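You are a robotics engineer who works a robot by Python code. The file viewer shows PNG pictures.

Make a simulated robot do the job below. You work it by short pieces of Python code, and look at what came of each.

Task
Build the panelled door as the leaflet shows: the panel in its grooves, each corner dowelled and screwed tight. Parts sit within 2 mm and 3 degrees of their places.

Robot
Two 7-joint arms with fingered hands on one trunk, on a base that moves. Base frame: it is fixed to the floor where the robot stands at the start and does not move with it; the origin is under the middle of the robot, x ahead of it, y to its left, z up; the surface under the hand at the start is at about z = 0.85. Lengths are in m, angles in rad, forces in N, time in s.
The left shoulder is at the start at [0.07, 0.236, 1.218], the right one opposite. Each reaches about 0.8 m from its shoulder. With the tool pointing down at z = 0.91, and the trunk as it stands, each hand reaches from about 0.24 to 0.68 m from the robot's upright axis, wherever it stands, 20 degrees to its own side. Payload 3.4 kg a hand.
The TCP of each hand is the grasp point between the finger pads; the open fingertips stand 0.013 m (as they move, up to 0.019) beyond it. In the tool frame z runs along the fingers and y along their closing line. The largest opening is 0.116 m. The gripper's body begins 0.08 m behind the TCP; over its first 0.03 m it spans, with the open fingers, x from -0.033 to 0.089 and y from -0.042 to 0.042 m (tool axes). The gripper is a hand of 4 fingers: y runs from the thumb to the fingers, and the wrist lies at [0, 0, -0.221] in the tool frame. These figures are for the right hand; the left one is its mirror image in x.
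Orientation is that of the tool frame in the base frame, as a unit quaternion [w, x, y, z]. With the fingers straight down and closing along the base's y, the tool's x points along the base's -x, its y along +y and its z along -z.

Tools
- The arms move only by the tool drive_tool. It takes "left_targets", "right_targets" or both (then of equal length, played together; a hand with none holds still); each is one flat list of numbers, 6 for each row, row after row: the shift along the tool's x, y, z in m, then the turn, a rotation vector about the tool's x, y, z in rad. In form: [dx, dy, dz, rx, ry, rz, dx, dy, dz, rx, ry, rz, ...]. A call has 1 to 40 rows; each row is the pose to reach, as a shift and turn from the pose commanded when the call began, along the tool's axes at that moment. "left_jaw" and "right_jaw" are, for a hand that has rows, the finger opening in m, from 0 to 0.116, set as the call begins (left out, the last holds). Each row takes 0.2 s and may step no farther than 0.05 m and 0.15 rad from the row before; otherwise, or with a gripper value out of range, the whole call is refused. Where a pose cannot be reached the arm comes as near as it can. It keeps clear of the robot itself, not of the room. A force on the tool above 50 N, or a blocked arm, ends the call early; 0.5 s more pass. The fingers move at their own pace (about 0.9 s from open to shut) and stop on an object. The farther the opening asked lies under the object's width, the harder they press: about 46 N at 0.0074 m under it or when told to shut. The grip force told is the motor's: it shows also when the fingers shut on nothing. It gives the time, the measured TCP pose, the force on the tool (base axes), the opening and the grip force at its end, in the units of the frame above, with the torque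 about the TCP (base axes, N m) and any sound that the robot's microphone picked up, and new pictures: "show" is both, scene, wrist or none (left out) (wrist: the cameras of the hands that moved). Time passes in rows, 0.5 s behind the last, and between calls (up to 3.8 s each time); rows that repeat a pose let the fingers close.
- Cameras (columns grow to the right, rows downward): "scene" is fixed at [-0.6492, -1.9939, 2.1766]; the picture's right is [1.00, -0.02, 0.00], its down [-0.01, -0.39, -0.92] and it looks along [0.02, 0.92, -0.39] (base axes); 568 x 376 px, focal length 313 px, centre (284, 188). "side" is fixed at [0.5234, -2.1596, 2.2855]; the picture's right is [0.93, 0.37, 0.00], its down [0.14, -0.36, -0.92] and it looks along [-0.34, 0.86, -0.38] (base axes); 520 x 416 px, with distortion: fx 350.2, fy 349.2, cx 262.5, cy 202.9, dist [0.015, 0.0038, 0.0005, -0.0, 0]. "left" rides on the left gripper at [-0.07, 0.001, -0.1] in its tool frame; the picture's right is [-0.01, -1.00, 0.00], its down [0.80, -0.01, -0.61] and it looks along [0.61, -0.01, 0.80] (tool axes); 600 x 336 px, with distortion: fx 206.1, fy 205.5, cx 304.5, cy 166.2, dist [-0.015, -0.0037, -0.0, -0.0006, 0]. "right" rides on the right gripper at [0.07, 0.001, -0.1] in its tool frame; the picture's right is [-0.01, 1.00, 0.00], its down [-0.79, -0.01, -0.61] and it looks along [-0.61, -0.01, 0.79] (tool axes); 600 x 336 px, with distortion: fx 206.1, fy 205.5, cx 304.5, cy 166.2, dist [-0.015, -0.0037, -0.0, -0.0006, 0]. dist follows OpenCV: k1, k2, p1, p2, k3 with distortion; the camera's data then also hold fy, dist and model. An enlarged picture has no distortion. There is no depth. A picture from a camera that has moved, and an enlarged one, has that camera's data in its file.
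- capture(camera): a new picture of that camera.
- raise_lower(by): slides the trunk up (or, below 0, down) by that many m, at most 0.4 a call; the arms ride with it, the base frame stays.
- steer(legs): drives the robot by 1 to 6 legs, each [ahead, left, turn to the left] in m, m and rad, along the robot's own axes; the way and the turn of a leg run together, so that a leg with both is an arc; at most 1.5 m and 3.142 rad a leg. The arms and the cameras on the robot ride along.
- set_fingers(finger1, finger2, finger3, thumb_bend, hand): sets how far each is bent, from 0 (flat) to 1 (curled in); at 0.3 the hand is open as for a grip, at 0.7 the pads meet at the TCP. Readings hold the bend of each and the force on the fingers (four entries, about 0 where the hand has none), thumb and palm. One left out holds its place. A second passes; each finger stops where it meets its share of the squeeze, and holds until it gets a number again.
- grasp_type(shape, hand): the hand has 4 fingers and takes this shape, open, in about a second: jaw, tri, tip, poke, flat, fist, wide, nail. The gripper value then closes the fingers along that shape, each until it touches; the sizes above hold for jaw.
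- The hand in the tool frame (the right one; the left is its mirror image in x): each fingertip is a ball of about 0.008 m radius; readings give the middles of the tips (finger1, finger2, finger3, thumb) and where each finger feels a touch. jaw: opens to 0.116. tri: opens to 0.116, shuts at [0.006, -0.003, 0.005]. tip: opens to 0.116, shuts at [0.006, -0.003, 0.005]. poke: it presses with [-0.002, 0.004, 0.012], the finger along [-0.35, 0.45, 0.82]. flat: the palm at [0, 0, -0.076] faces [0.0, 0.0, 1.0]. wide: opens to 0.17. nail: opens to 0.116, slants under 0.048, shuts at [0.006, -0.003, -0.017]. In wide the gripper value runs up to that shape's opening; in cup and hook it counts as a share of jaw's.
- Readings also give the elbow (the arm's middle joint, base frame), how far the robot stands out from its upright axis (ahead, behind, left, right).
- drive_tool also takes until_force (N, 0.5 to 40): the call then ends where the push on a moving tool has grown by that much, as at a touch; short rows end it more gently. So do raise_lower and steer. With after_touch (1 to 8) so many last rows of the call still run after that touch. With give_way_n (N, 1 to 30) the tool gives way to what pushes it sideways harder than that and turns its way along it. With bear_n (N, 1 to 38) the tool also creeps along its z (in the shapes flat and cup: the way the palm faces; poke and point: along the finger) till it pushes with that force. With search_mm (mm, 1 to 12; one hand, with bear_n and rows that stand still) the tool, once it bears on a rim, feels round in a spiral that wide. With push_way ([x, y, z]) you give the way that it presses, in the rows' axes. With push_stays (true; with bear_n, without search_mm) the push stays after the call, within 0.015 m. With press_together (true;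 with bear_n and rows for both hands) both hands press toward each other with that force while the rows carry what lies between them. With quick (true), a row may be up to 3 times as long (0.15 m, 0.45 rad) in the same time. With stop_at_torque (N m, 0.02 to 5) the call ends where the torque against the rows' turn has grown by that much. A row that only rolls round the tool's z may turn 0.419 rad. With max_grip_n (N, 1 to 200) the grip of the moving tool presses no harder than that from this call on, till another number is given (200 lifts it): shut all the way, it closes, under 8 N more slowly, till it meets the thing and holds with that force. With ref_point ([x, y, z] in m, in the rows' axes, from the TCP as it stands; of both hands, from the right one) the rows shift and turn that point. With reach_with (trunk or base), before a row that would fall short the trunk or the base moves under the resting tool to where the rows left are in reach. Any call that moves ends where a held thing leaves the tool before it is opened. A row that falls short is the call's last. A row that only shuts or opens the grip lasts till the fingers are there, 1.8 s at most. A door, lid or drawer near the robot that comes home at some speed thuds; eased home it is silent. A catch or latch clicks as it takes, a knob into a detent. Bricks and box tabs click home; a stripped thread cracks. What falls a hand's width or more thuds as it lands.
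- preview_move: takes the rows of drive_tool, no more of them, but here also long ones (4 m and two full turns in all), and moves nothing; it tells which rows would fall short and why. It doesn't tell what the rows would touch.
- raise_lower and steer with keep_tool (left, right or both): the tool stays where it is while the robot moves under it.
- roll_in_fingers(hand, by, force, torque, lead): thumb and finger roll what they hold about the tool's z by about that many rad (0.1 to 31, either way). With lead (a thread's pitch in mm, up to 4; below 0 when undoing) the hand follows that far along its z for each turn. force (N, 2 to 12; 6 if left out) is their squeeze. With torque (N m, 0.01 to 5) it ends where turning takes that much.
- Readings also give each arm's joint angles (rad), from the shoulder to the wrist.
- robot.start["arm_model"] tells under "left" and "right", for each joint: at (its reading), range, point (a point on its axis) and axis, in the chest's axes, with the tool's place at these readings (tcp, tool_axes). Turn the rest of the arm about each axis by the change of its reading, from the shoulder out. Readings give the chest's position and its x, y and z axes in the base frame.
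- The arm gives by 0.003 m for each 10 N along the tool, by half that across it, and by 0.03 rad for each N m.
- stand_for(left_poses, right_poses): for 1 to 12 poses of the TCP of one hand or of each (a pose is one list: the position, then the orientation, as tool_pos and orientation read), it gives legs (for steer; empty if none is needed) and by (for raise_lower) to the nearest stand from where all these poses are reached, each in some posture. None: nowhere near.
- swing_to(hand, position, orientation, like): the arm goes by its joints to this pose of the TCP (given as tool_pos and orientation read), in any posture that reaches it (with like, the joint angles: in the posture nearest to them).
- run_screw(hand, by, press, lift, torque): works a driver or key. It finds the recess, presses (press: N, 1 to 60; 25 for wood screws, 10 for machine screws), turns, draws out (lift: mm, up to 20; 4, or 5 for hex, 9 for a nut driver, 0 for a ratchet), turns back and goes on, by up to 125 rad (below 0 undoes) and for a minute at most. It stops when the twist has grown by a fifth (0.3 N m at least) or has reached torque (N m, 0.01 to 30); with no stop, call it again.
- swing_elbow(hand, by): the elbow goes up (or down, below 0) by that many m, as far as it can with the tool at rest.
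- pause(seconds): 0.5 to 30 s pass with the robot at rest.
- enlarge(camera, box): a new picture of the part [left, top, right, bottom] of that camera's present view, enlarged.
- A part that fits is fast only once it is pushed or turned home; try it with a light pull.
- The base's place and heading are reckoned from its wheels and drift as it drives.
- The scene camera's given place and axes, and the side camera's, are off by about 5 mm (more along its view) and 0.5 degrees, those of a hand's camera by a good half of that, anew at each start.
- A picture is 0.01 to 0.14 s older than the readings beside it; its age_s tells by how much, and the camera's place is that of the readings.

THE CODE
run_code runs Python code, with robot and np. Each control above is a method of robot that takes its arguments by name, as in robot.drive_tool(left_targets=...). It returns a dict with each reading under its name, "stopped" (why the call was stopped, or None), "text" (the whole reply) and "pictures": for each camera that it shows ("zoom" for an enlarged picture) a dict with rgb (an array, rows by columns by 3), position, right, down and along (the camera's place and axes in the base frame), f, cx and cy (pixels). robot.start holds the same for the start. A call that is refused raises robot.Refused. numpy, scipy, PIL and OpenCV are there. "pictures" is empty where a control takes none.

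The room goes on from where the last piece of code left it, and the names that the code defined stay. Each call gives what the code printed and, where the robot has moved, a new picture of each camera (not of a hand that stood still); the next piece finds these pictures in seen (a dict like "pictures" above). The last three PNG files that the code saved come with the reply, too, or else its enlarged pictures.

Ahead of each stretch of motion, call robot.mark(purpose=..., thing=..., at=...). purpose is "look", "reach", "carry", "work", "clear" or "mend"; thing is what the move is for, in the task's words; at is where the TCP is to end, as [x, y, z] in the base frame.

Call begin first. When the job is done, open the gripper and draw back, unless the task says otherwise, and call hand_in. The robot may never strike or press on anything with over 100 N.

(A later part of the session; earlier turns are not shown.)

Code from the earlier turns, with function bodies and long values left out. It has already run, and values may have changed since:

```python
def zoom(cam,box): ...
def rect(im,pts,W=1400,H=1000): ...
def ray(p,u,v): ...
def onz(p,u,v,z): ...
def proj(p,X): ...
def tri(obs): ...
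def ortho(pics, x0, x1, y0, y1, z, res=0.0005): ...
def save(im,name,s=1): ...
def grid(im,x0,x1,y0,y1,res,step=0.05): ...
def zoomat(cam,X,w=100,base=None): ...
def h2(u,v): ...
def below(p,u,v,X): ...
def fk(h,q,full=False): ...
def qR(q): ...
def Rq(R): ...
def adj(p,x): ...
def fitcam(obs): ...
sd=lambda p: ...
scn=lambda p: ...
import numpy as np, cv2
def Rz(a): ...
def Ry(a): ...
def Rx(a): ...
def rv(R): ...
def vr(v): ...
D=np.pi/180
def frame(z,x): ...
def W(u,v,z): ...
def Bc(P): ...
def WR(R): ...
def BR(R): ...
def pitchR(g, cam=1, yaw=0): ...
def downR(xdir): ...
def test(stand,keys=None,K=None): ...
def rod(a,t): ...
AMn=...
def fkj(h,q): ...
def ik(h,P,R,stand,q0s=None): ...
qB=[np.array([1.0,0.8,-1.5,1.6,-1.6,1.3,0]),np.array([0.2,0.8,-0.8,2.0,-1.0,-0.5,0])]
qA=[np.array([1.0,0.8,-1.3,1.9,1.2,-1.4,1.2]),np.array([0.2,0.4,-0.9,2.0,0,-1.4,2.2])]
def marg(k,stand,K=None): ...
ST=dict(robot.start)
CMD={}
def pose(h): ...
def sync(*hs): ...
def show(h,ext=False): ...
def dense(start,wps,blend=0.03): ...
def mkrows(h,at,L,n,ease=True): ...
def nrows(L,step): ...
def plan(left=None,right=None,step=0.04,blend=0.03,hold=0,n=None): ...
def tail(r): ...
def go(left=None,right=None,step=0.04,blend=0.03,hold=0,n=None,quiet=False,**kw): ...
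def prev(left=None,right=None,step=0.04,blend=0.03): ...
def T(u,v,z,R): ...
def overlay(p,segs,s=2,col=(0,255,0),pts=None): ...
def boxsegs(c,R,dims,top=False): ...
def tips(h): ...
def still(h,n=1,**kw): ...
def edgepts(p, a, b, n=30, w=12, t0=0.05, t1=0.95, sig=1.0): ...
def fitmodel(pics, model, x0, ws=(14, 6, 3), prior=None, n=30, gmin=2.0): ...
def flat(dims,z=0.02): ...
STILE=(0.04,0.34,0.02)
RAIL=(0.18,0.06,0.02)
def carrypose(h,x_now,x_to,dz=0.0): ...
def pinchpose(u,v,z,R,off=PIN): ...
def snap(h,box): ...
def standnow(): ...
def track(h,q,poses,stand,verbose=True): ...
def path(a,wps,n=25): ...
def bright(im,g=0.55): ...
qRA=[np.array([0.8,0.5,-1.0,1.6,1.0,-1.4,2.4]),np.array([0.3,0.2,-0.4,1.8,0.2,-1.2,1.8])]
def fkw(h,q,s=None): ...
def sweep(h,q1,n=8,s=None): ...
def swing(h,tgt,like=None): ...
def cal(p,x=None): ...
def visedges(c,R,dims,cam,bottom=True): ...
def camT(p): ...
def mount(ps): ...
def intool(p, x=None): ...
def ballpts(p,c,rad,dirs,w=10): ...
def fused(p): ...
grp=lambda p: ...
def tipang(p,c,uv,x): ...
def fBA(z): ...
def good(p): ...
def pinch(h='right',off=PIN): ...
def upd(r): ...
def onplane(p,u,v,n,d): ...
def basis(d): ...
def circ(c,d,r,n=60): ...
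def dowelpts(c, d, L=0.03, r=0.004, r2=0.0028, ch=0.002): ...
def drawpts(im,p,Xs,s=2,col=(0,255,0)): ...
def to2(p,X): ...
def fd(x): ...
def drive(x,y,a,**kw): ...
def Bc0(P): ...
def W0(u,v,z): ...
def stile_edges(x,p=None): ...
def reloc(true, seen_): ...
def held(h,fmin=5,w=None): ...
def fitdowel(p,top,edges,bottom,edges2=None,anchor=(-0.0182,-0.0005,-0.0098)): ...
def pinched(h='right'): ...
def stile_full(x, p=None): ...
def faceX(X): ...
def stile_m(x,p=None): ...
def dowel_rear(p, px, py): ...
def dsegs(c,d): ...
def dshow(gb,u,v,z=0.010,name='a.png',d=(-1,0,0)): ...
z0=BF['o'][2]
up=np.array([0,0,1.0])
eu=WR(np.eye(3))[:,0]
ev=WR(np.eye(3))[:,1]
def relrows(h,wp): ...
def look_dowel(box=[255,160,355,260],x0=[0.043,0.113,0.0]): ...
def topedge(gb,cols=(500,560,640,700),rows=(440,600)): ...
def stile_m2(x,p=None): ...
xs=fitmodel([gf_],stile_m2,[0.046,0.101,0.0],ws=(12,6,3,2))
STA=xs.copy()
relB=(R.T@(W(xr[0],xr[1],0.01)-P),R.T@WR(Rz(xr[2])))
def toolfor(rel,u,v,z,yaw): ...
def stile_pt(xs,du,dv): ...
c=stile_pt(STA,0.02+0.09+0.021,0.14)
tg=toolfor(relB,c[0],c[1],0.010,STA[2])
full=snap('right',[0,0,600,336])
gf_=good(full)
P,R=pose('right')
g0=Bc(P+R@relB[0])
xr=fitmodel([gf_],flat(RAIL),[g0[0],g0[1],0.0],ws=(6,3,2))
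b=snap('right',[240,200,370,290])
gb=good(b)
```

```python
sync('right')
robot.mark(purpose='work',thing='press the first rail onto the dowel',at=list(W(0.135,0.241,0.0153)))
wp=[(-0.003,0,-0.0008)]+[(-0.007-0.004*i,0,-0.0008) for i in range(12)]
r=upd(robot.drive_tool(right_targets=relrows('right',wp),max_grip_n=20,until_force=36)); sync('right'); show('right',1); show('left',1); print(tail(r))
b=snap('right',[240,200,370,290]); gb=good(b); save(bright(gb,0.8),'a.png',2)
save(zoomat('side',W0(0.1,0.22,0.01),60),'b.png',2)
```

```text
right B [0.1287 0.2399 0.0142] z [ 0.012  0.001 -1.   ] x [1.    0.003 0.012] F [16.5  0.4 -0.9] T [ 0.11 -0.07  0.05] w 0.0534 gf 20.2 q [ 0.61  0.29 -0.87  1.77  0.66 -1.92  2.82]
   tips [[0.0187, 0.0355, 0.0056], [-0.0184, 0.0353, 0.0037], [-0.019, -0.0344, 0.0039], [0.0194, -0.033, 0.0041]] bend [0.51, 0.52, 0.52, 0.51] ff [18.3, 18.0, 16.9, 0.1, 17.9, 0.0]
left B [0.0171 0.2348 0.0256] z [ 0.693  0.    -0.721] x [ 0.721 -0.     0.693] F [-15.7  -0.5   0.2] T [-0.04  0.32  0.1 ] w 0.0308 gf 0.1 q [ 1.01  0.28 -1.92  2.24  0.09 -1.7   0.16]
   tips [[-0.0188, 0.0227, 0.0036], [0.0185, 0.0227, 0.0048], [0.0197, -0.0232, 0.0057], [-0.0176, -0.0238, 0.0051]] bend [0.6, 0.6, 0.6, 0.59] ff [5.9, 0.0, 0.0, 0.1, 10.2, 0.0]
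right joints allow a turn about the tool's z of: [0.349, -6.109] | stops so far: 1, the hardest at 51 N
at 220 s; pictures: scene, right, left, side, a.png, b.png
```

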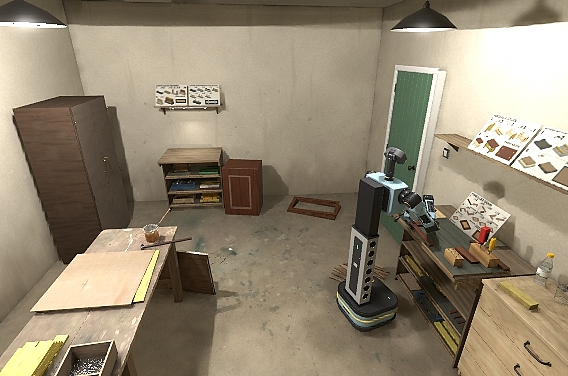

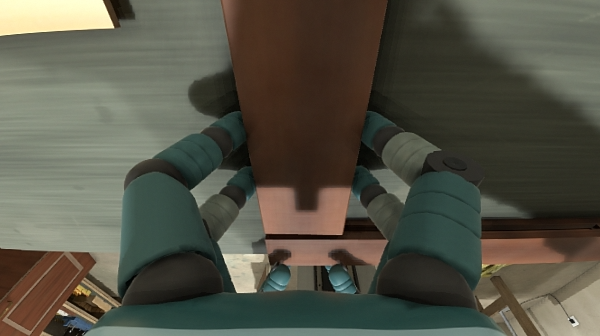

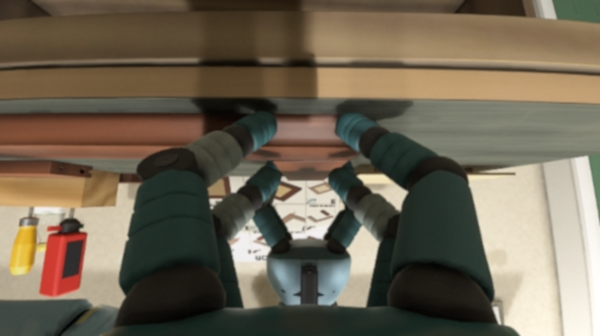

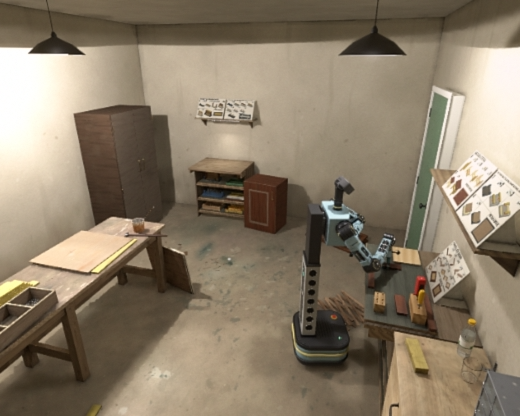

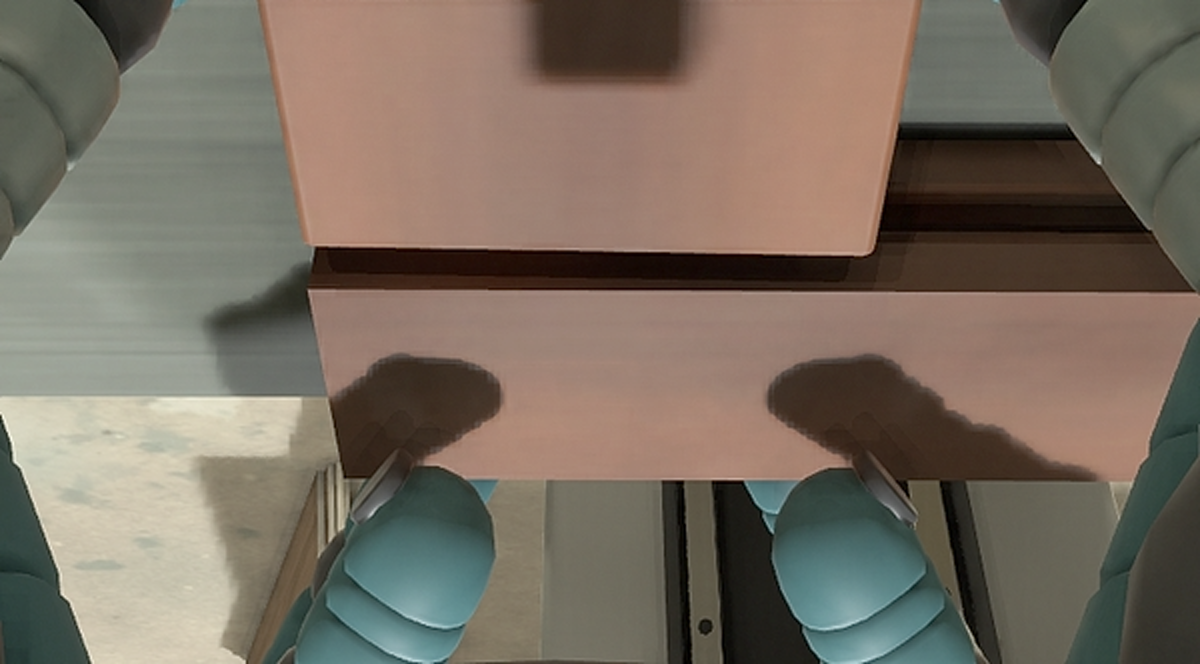

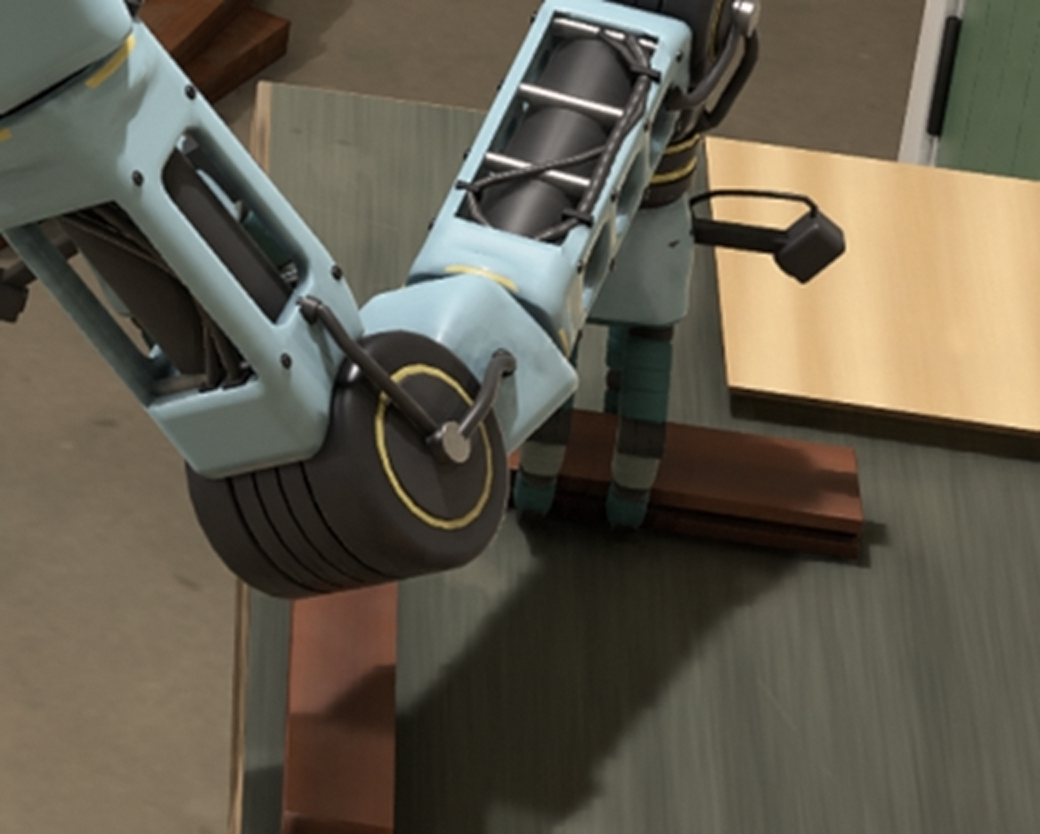

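```python
print('rail edge',Bc(onz(gb,*h2(310,245),z0+0.02)),Bc(onz(gb,*h2(873,256),z0+0.02)),'stile edge',Bc(onz(gb,*h2(308,289),z0+0.02)),Bc(onz(gb,*h2(873,291),z0+0.02)))
robot.mark(purpose='reach',thing='far end of the first rail',at=list(W(0.29,0.2406,0.0155)))
sync('right'); P,R=CMD['right']
r=go(right=[(P+0.002*eu,R),T(0.16,0.2406,0.0165,downR(0)),T(0.292,0.2406,0.0165,downR(0))],step=0.022,blend=0.01,right_jaw=0.076)
show('right',1); show('left')
full=snap('right',[0,0,600,336]); gf_=good(full)
xr=fitmodel([gf_],flat(RAIL),[0.161,0.2416,0.0],ws=(10,5,2))
save(overlay(gf_,boxsegs(W(xs[0],xs[1],0.01),WR(Rz(xs[2])),STILE)+boxsegs(W(xr[0],xr[1],0.01),WR(Rz(xr[2])),RAIL),2),'b.png')
b=snap('right',[230,150,380,290]); gb=good(b); save(bright(gb,0.7),'a.png',2)
```

```text
rail edge [0.0644 0.2699 0.02  ] [0.0625 0.2106 0.02  ] stile edge [0.0566 0.271  0.02  ] [0.0562 0.2099 0.02  ]
right B [0.288  0.2421 0.0167] z [-0.01  0.   -1.  ] x [ 1.     0.007 -0.01 ] F [ 0.1 -0.3  0.1] T [-0.   -0.01  0.  ] w 0.0772 gf 0.1 q [ 0.97  0.13 -0.8   0.98  0.71 -1.7   2.41]
   err mm [-4.   1.5  0.2] rot [0.001 0.01  0.007]
stopped: None | right joints allow a turn about the tool's z of: [0.698, -5.585] | stops so far: 1, the hardest at 51 N
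right B [0.288  0.2421 0.0167] z [-0.01  0.   -1.  ] x [ 1.     0.007 -0.01 ] F [ 0.1 -0.3  0.1] T [-0.   -0.01  0.  ] w 0.0772 gf 0.1 q [ 0.97  0.13 -0.8   0.98  0.71 -1.7   2.41]
   tips [[0.0193, 0.0471, 0.0042], [-0.0192, 0.0459, 0.0051], [-0.0191, -0.0464, 0.0035], [0.0183, -0.0461, 0.0046]] bend [0.43, 0.44, 0.44, 0.44] ff [0.0, 0.1, 0.0, 0.1, 0.0, 0.0]
left B [0.0225 0.2357 0.0257] z [ 0.705 -0.002 -0.709] x [ 0.709 -0.003  0.705] F [1.3 0.8 0.6] T [ 0.02 -0.03 -0.02] w 0.0291 gf 0.0 q [ 1.02  0.28 -1.92  2.23  0.08 -1.69  0.16]
fit [ 0.1629  0.2396 -0.0307] n 76 inl 65 med 0.31
at 223 s; pictures: scene, right, left, side, b.png, a.png
```

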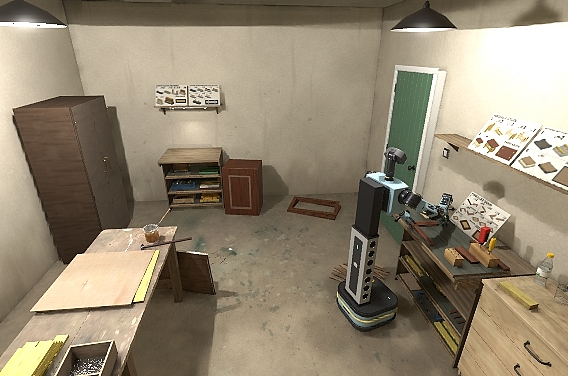

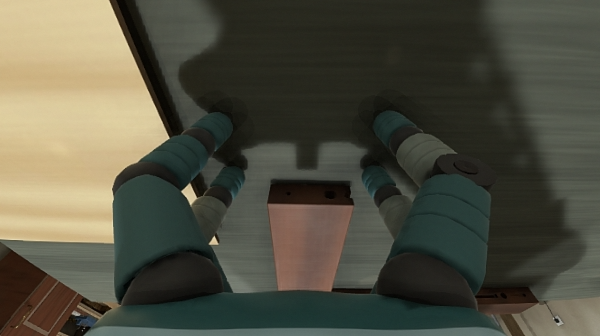

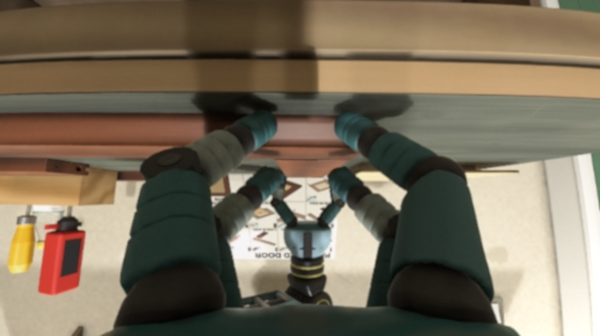

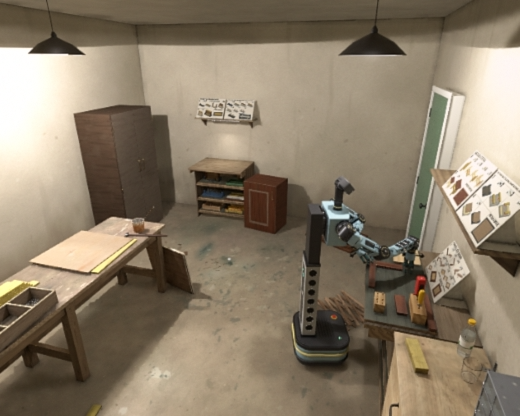

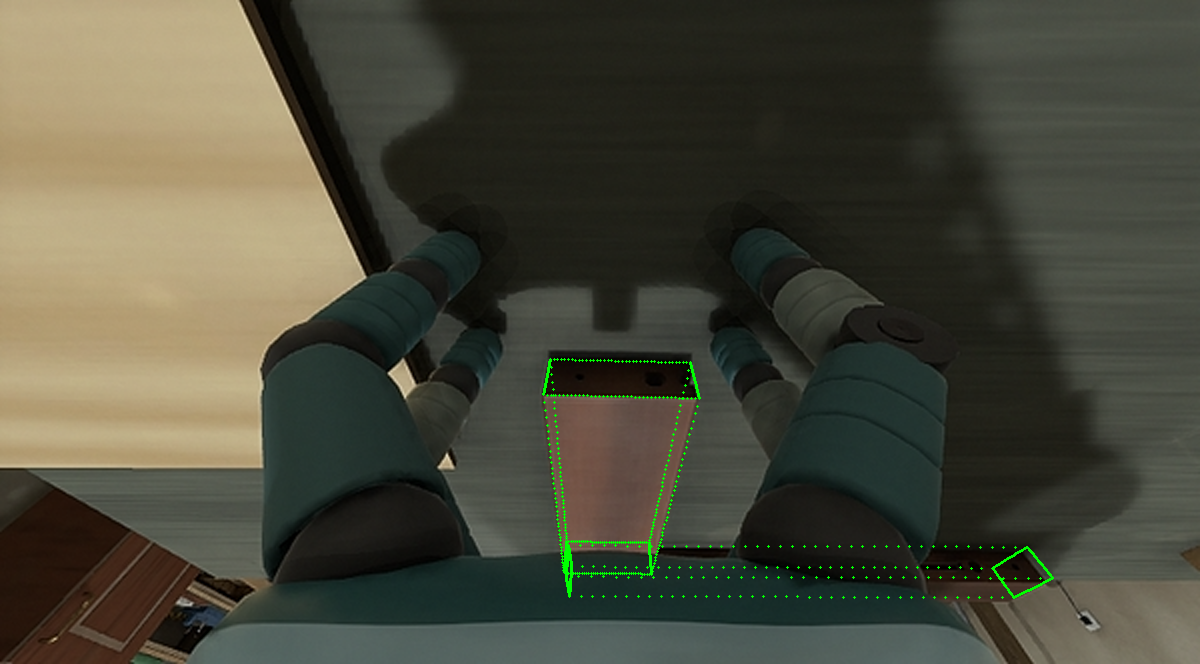

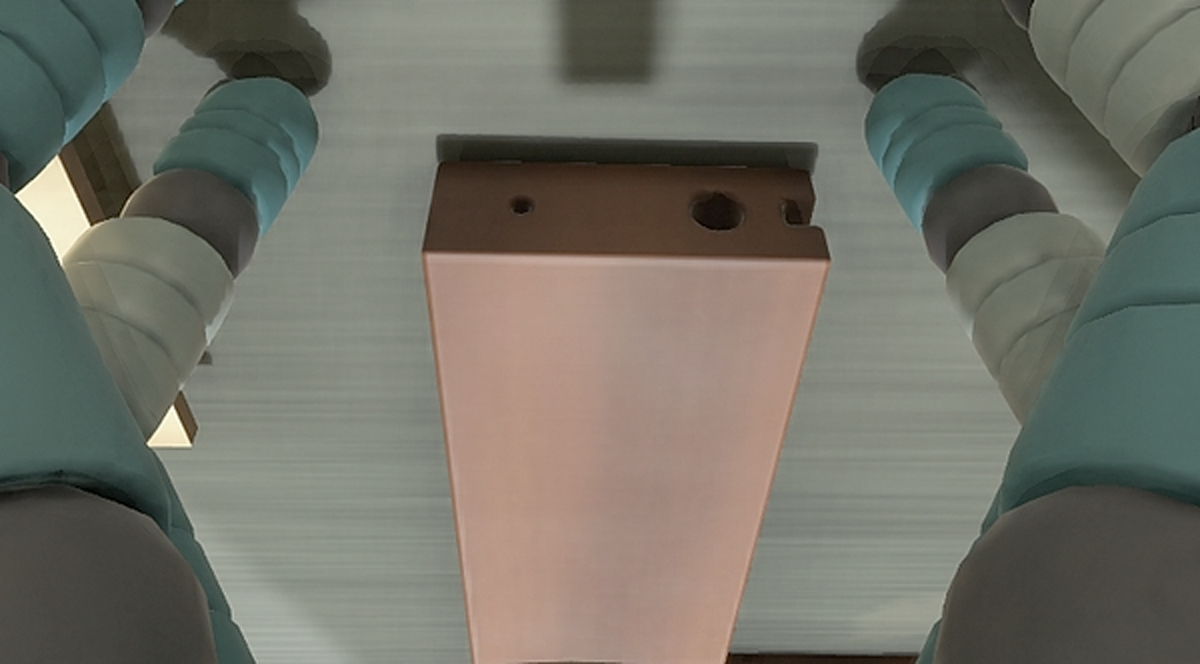

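```python
sync('right')
robot.mark(purpose='work',thing='press the first rail home',at=list(W(0.25,0.2406,0.0155)))
r=upd(robot.drive_tool(right_targets=relrows('right',[(0,-0.002,-0.0003),(-0.001,-0.004,-0.0006),(-0.002,-0.006,-0.001)]),right_jaw=0.012)); sync('right'); show('right',1)
assert ST['right_grip_width']<0.018
B=Bc(pose('right')[0]); dv0=0.236-B[1]; dz=0.0152-B[2]
wp=[(-0.003-0.0035*i,dv0+0.0045*np.clip((i-1)/4,0,1),dz) for i in range(13)]
r=upd(robot.drive_tool(right_targets=relrows('right',wp),until_force=38)); sync('right'); show('right',1); show('left',1); print(tail(r))
b=snap('right',[230,150,380,290]); gb=good(b); save(bright(gb,0.7),'a.png',2)
save(zoomat('side',W0(0.1,0.22,0.01),60),'b.png',2)
```

```text
right B [0.2856 0.2373 0.0135] z [-0.01  0.   -1.  ] x [ 1.     0.007 -0.01 ] F [ 0.1 -0.1 -0.5] T [ 0.02  0.01 -0.01] w 0.0144 gf 0.6 q [ 0.96  0.15 -0.8   1.01  0.71 -1.7   2.41]
   tips [[0.0191, 0.0166, 0.0042], [-0.0186, 0.0154, 0.005], [-0.0191, -0.0174, 0.0045], [0.0174, -0.0162, 0.0051]] bend [0.64, 0.64, 0.64, 0.65] ff [0.0, 0.1, 0.1, 0.0, 0.0, 0.1]
right B [0.2494 0.2378 0.0178] z [ 0.008  0.004 -1.   ] x [1.    0.003 0.008] F [37.   3.3  0. ] T [-0.01 -0.05  0.  ] w 0.0108 gf 0.0 q [ 0.86  0.21 -0.82  1.25  0.72 -1.76  2.54]
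   tips [[0.0187, 0.0128, 0.0051], [-0.0193, 0.0138, 0.0061], [-0.0197, -0.0145, 0.0049], [0.0179, -0.0137, 0.0063]] bend [0.66, 0.66, 0.66, 0.66] ff [0.0, 22.0, 14.9, 0.0, 0.0, 0.1]
left B [0.0096 0.2338 0.0267] z [ 0.68  -0.016 -0.733] x [ 0.733 -0.022  0.68 ] F [-37.2  -3.   -0.6] T [ 0.11  0.74 -0.58] w 0.0288 gf 0.0 q [ 1.02  0.28 -1.93  2.26  0.1  -1.7   0.15]
   tips [[-0.0182, 0.0233, 0.0048], [0.0185, 0.0227, 0.0048], [0.0197, -0.0232, 0.0057], [-0.019, -0.0212, 0.005]] bend [0.6, 0.6, 0.6, 0.6] ff [30.5, 0.0, 0.1, 0.0, 7.6, 0.0]
right joints allow a turn about the tool's z of: [0.873, -5.76] | stops so far: 1, the hardest at 51 N
at 227 s; pictures: scene, right, left, side, a.png, b.png
```

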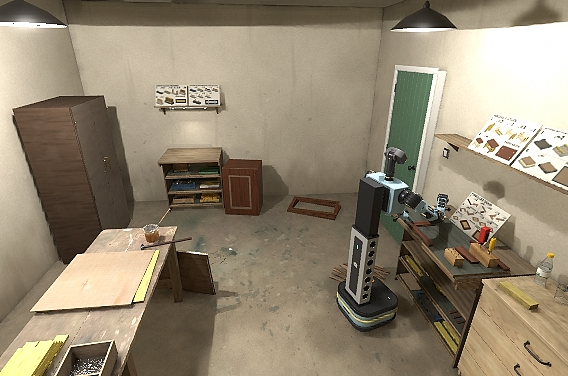

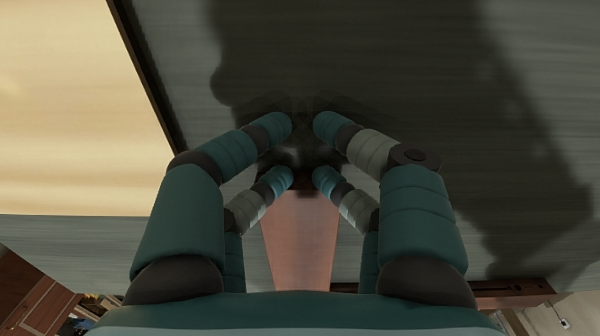

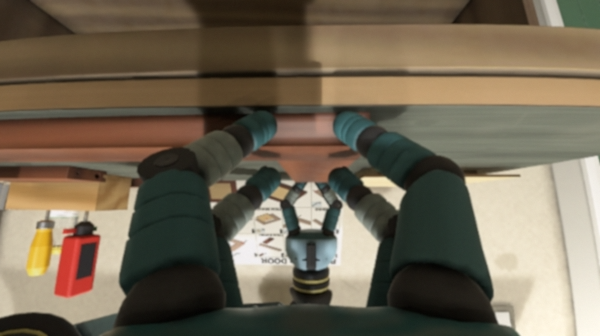

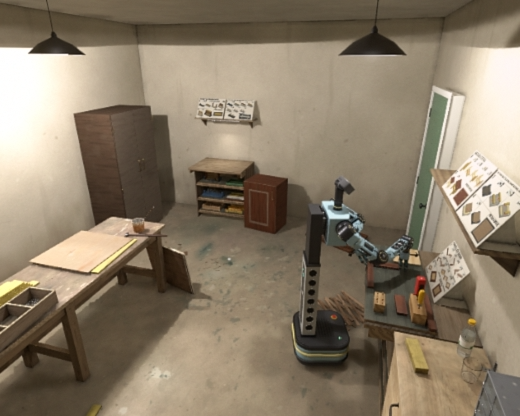

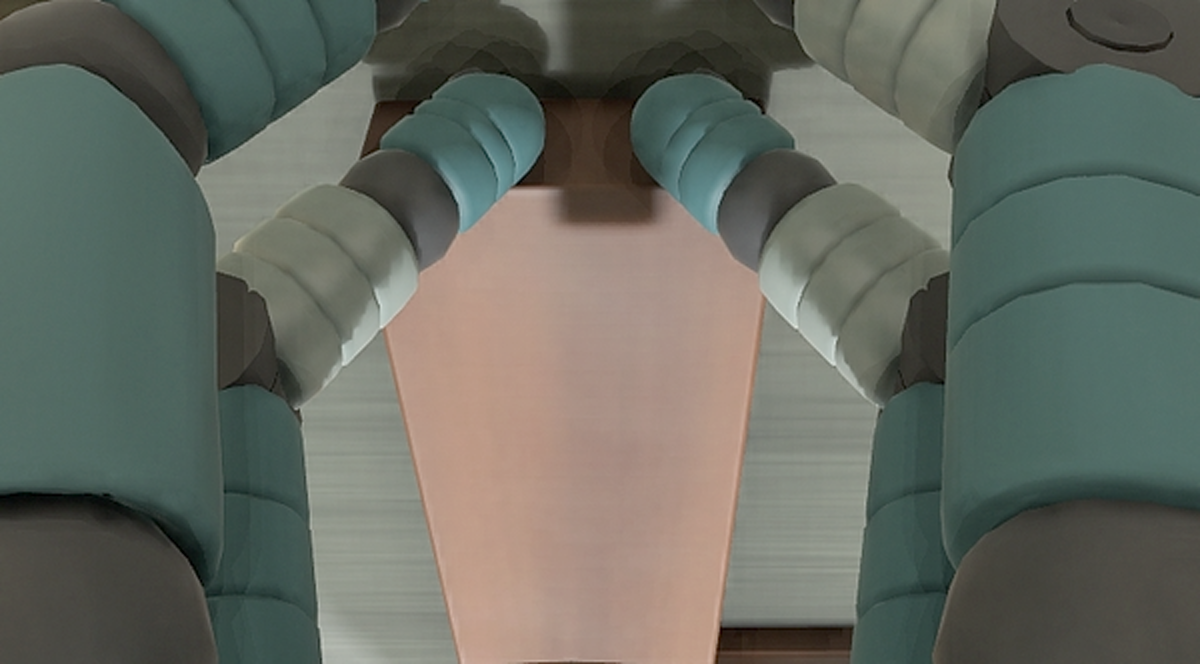

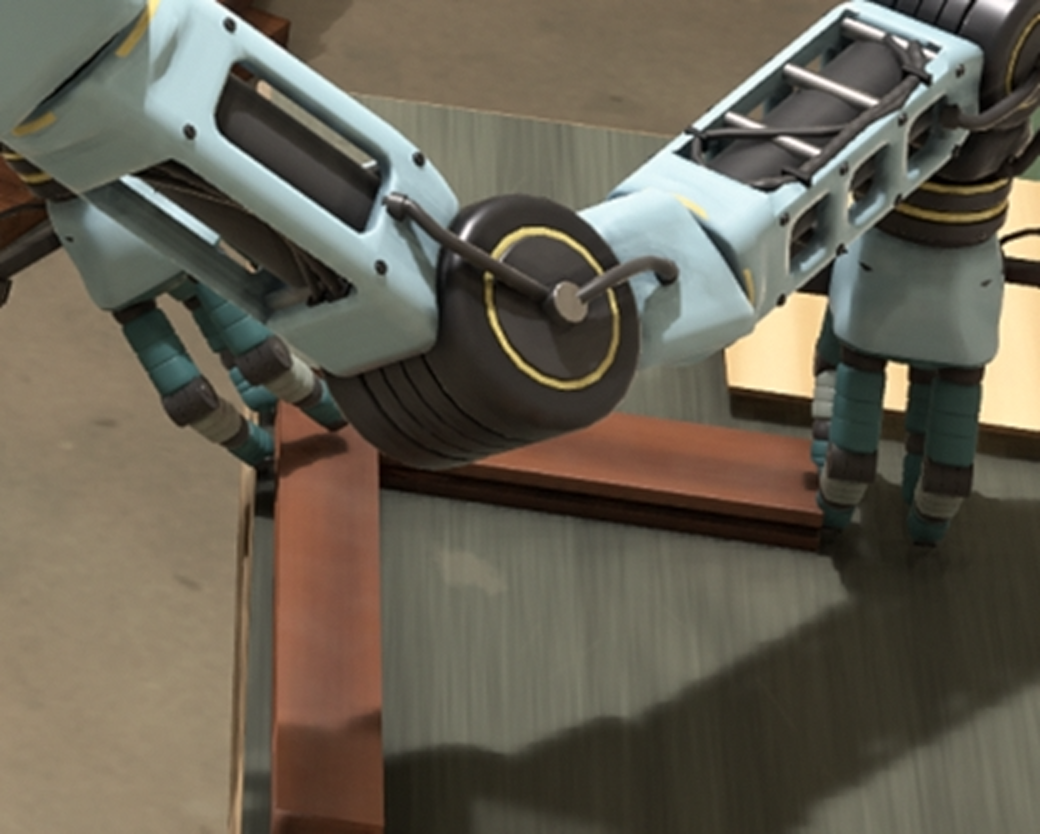

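```python
save(bright(snap('left',[250,120,370,200]),0.8),'a.png',2)
zs=zoomat('side',np.array([0.1,0.5,0.0]),200); zs=sd(zs)
segs=[([x,-0.6,0],[x,1.2,0]) for x in np.arange(-0.6,0.61,0.2)]+[([-0.6,y,0],[0.6,y,0]) for y in np.arange(-0.6,1.21,0.2)]
save(overlay(zs,segs,2,pts=[np.array([0,0,0.]),np.array([0,0.6,0.])]),'b.png')
zc=scn(zoomat('scene',np.array([0.1,0.4,0.1]),200))
save(overlay(zc,segs,2,pts=[np.array([0,0,0.]),np.array([0,0.6,0.])]),'c.png')
print({k:v for k,v in ST.items() if 'stand' in k or 'chest' in k or 'trunk' in k})
print(AMn['right']['rg'],AMn['left']['rg'])
```

```text
{'trunk travel left (down, up)': [-0.74, 0.2], 'stands out': [0.635, 0.263, 0.357, 0.35], 'chest position': [0.1299, 0.1504, 1.2342], 'chest axes': [[0.9233, 0.384, -0.0028], [-0.384, 0.9233, 0.0003], [0.0027, 0.0009, 1.0]]}
[[-1.1519  2.9671]
 [-0.4014  2.5656]
 [-2.5656  2.5656]
 [ 0.0349  2.5133]
 [-2.8623  2.8623]
 [-2.0071  2.0071]
 [-3.002   3.002 ]] [[-1.1519  2.9671]
 [-0.4014  2.5656]
 [-2.5656  2.5656]
 [ 0.0349  2.5133]
 [-2.8623  2.8623]
 [-2.0071  2.0071]
 [-3.002   3.002 ]]
at 227 s; pictures: a.png, b.png, c.png
```

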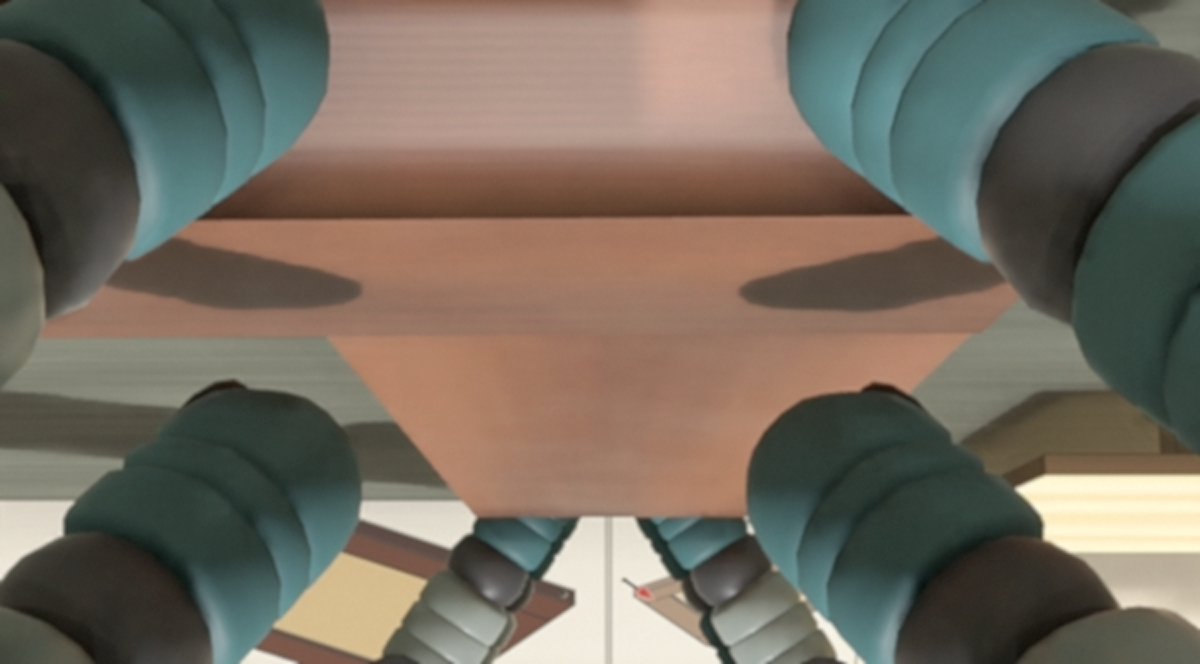

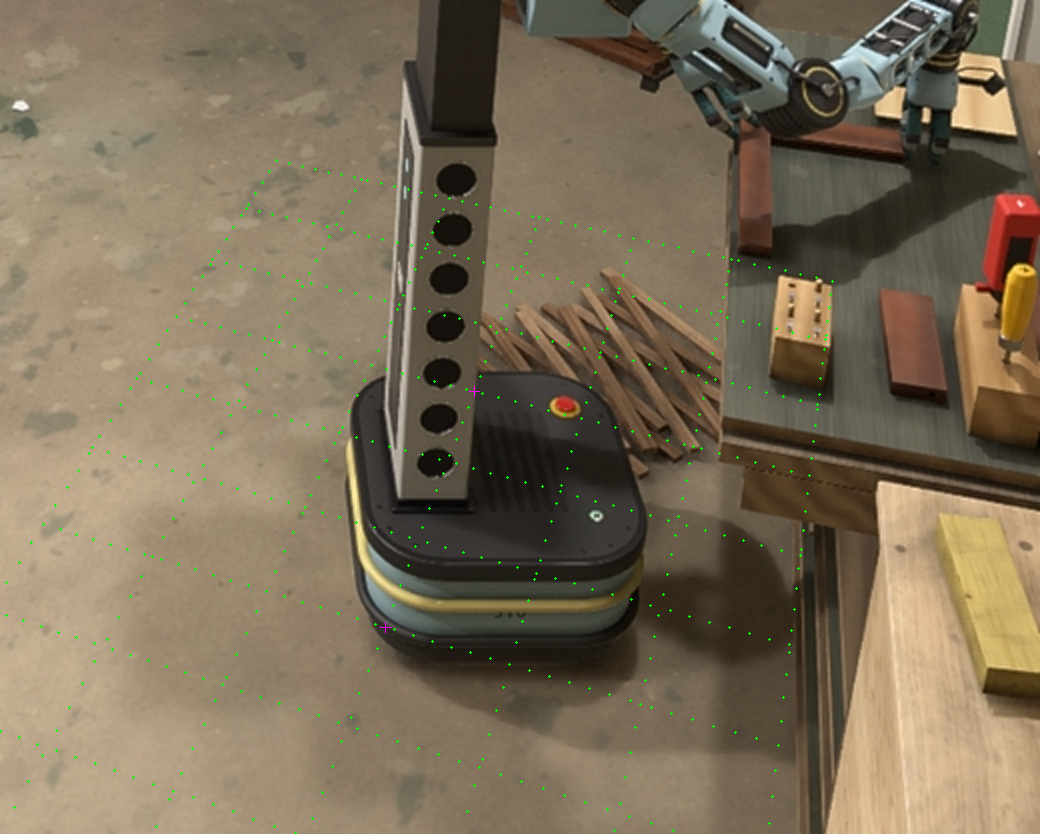

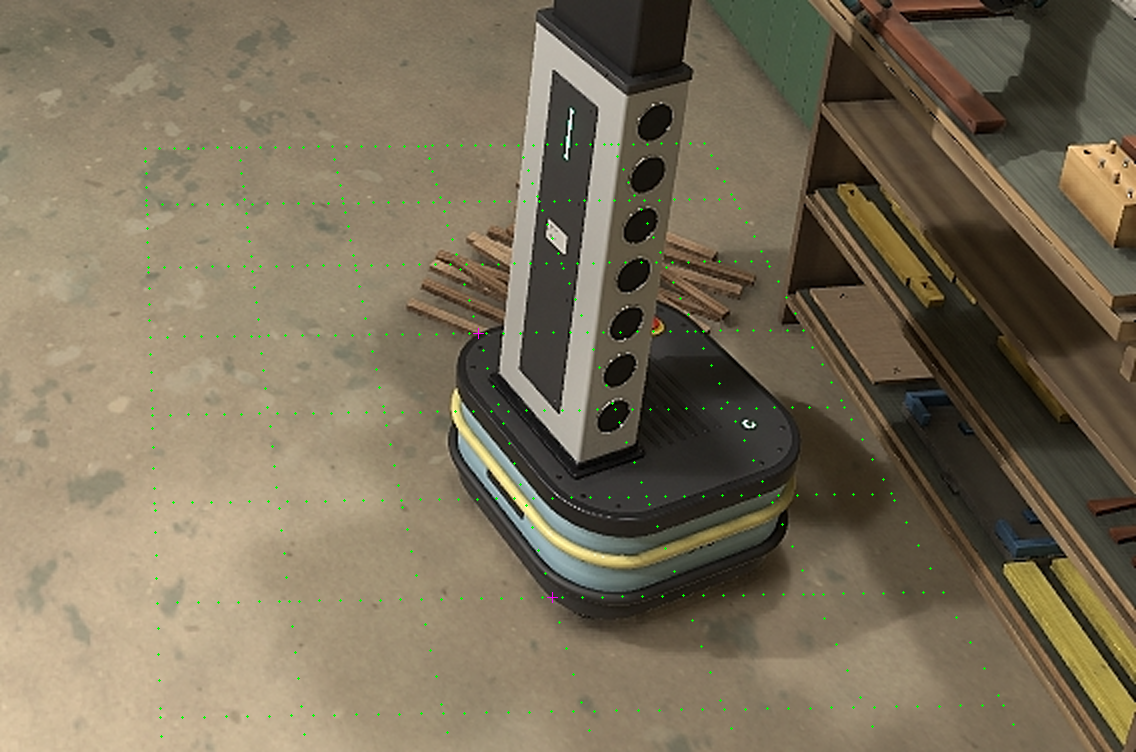

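```python
for px in [(407,303),(480,333),(422,285)]: print('scene slat',onz(zc,*h2(*px),0.015).round(3))
for px in [(645,472),(680,456),(697,447),(485,318)]: print('side slat',onz(zs,*h2(*px),0.015).round(3))
print('qRA',qRA,'qB',qB,'qA',qA)
LT=0.12
def lev(roll=0,yaw=0): return pitchR(90*D,1,yaw)@Rz(roll)
import itertools
vs=0.2576
res=[]
qL0=np.array(ST['left_joint angles'])
seedsR=[np.array([-0.2,0.3,-0.5,1.8,0.4,0.3,2.6]),np.array([-0.18,0.5,-0.7,1.85,1.69,0.94,0.23]),np.array([-0.2,0.3,-0.5,1.8,1.5,-0.6,1.5])]
seedsL=[np.array([0.9,0.2,-0.8,1.0,0.7,-1.7,2.4]),np.array([0.9,0.2,-0.8,1.0,0.7,-1.7,-0.7])]
for x,y,hd,zc_ in itertools.product([-0.2,-0.14,-0.08,-0.02],[0.2,0.28],[-50,-35,-20],[1.23,1.33]):
    s=(x,y,hd*D,zc_)
    a=ik('right',*T(-0.05-LT,vs,0.01,lev()),s,seedsR)[0]; b=ik('right',*T(0.026-LT,vs,0.01,lev()),s,[a[2]])[0]
    l=ik('left',*pinchpose(0.255,vs-0.008,0.0105,pitchR(15*D,-1),np.array([0.019,0,0.005])),s,seedsL)[0]
    if a[0] and b[0] and l[0]: print(s[:2],hd,zc_,'R',a[1],b[1],a[2],'L',l[1],l[2])
```

```text
scene slat [-0.12   0.668  0.015]
scene slat [-0.     0.582  0.015]
scene slat [-0.084  0.719  0.015]
side slat [0.332 0.485 0.015]
side slat [0.383 0.548 0.015]
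side slat [0.408 0.583 0.015]
side slat [-0.026  0.8    0.015]
qRA [array([ 0.8,  0.5, -1. ,  1.6,  1. , -1.4,  2.4]), array([ 0.3,  0.2, -0.4,  1.8,  0.2, -1.2,  1.8])] qB [array([ 1. ,  0.8, -1.5,  1.6, -1.6,  1.3,  0. ]), array([ 0.2,  0.8, -0.8,  2. , -1. , -0.5,  0. ])] qA [array([ 1. ,  0.8, -1.3,  1.9,  1.2, -1.4,  1.2]), array([ 0.2,  0.4, -0.9,  2. ,  0. , -1.4,  2.2])]
(-0.14, 0.28) -50 1.23 R 0.38 0.12 [ 0.04 -0.02 -1.36  1.38  1.24  0.41  0.4 ] L 0.6 [ 0.86  0.63  0.23  0.65  0.11 -1.4   1.93]
(-0.08, 0.2) -50 1.23 R 0.39 0.13 [-0.12 -0.02 -1.5   1.4   1.19  0.56  0.31] L 0.52 [ 0.16  0.95  0.2   1.28  0.72 -1.49  2.19]
(-0.08, 0.2) -35 1.23 R 0.44 0.25 [-0.12  0.04 -1.43  1.47  1.28  0.75  0.23] L 0.56 [ 0.78  0.72 -0.41  0.99  0.65 -1.44  2.17]
(-0.08, 0.28) -50 1.23 R 0.56 0.33 [-0.05  0.16 -1.39  1.58  1.23  0.45  0.36] L 0.48 [ 0.43  0.86 -0.04  1.2   0.62 -1.53  2.29]
(-0.08, 0.28) -50 1.33 R 0.4 0.08 [ 0.03 -0.   -1.47  1.05  0.84  0.69  0.89] L 0.68 [ 0.47  0.53  0.27  0.93  0.2  -1.33  2.05]
(-0.08, 0.28) -35 1.23 R 0.63 0.48 [-0.19  0.23 -1.22  1.68  1.2   0.56  0.32] L 0.53 [ 0.89  0.4  -0.17  0.81  0.25 -1.47  2.12]
(-0.02, 0.2) -50 1.23 R 0.55 0.32 [-0.24  0.15 -1.49  1.56  1.07  0.58  0.33] L 0.49 [-0.21  0.97  0.38  1.62  0.8  -1.52  2.37]
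(-0.02, 0.2) -50 1.33 R 0.38 0.09 [-0.17 -0.02 -1.5   1.01  0.75  0.8   0.8 ] L 0.58 [-0.01  0.57  0.44  1.4   0.38 -1.42  2.09]
(-0.02, 0.2) -35 1.23 R 0.56 0.39 [-0.26  0.16 -1.43  1.58  1.15  0.78  0.26] L 0.47 [ 0.5   0.85 -0.33  1.4   0.72 -1.53  2.36]
(-0.02, 0.2) -35 1.33 R 0.4 0.19 [-0.16 -0.   -1.48  1.05  0.98  0.97  0.66] L 0.63 [ 0.4   0.51 -0.04  1.17  0.35 -1.38  2.14]
(-0.02, 0.2) -20 1.23 R 0.58 0.47 [-0.29  0.18 -1.37  1.61  1.19  0.98  0.23] L 0.5 [ 0.87  0.41 -0.54  1.02  0.51 -1.5   2.21]
(-0.02, 0.2) -20 1.33 R 0.42 0.3 [-0.21  0.02 -1.36  1.09  1.04  1.11  0.61] L 0.64 [ 0.83  0.25 -0.42  0.68  0.34 -1.22  2.11]
(-0.02, 0.28) -50 1.23 R 0.71 0.5 [-0.22  0.31 -1.33  1.73  1.01  0.43  0.46] L 0.4 [ 0.14  0.87  0.1   1.56  0.65 -1.61  2.44]
(-0.02, 0.28) -50 1.33 R 0.57 0.33 [-0.11  0.17 -1.39  1.23  0.7   0.68  0.9 ] L 0.53 [ 0.24  0.36  0.42  1.33  0.1  -1.48  2.06]
(-0.02, 0.28) -35 1.23 R 0.73 0.61 [-0.26  0.37 -1.3   1.78  1.15  0.66  0.34] L 0.38 [ 0.64  0.55 -0.28  1.28  0.44 -1.62  2.33]
(-0.02, 0.28) -35 1.33 R 0.63 0.45 [-0.15  0.23 -1.36  1.29  0.92  0.85  0.73] L 0.62 [ 0.57  0.23  0.09  1.02  0.02 -1.38  2.1 ]
(-0.02, 0.28) -20 1.23 R 0.69 0.71 [-0.29  0.43 -1.29  1.83  1.23  0.93  0.29] L 0.54 [ 0.98  0.16 -0.49  0.78  0.33 -1.46  2.24]
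at 227 s; pictures: none, as the robot has not moved
```

```python
s0=standnow(); qR0=np.array(ST['right_joint angles'])
for zc_ in (1.33,1.38,1.43):
  for yaw in (0,):
    s=(s0[0],s0[1],s0[2],zc_); print('chest',zc_)
    start=(pose('right')[0]+[0.03,0,zc_-s0[3]],pose('right')[1])
    q=track('right',qR0,path(start,[T(0.2985,-0.15,0.26,downR(yaw)),T(0.2985,-0.209,0.26,downR(yaw))]),s)
    q=track('right',q,path(T(0.2985,-0.209,0.26,downR(yaw)),[T(0.2985,-0.209,0.152,downR(yaw))]),s)
    q=track('right',q,path(T(0.2985,-0.209,0.152,downR(yaw)),[T(0.2985,-0.209,0.22,downR(yaw)),T(0.065,-0.235,0.21,downR(yaw))]),s)
    q=track('right',q,path(T(0.065,-0.235,0.21,downR(yaw)),[T(0.065,-0.235,0.26,downR(yaw))]),s)
save(zoomat('side',W0(0.2985,-0.22,0.13),45),'a.png',2); save(zoomat('scene',W0(0.2985,-0.22,0.13),55),'b.png',2)
save(bright(snap('left',[0,160,150,320]),0.9),'c.png',2)
```

```text
chest 1.33
  end q [ 1.5   1.35 -1.41  1.29  1.53 -1.66  1.8 ] worst err 0.0 min margin 0.26
  end q [ 1.36  1.31 -1.58  1.24  1.59 -1.36  1.79] worst err 0.0 min margin 0.37
  end q [ 1.28  2.23 -1.5   2.22  1.61 -1.33  1.86] worst err 0.0 min margin 0.3
  end q [ 1.24  2.26 -1.32  2.22  1.74 -1.45  1.83] worst err 0.0 min margin 0.29
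chest 1.38
  end q [ 1.24  1.34 -1.25  1.29  1.5  -1.55  1.8 ] worst err 0.0 min margin 0.28
  end q [ 1.12  1.25 -1.42  1.16  1.55 -1.27  1.77] worst err 0.0 min margin 0.47
  end q [ 1.07  2.16 -1.55  2.18  1.57 -1.1   1.89] worst err 0.0 min margin 0.33
  end q [ 1.12  2.24 -1.42  2.22  1.67 -1.25  1.85] worst err 0.0 min margin 0.3
chest 1.43
  end q [ 1.03  1.3  -1.12  1.25  1.46 -1.46  1.79] worst err 0.0 min margin 0.29
  end q [ 0.92  1.16 -1.26  1.04  1.5  -1.2   1.72] worst err 0.0 min margin 0.56
  end q [ 0.8   2.06 -1.51  2.12  1.55 -0.85  1.95] worst err 0.0 min margin 0.4
  end q [ 0.86  2.17 -1.42  2.18  1.64 -0.99  1.88] worst err 0.0 min margin 0.33
at 227 s; pictures: a.png, b.png, c.png
```

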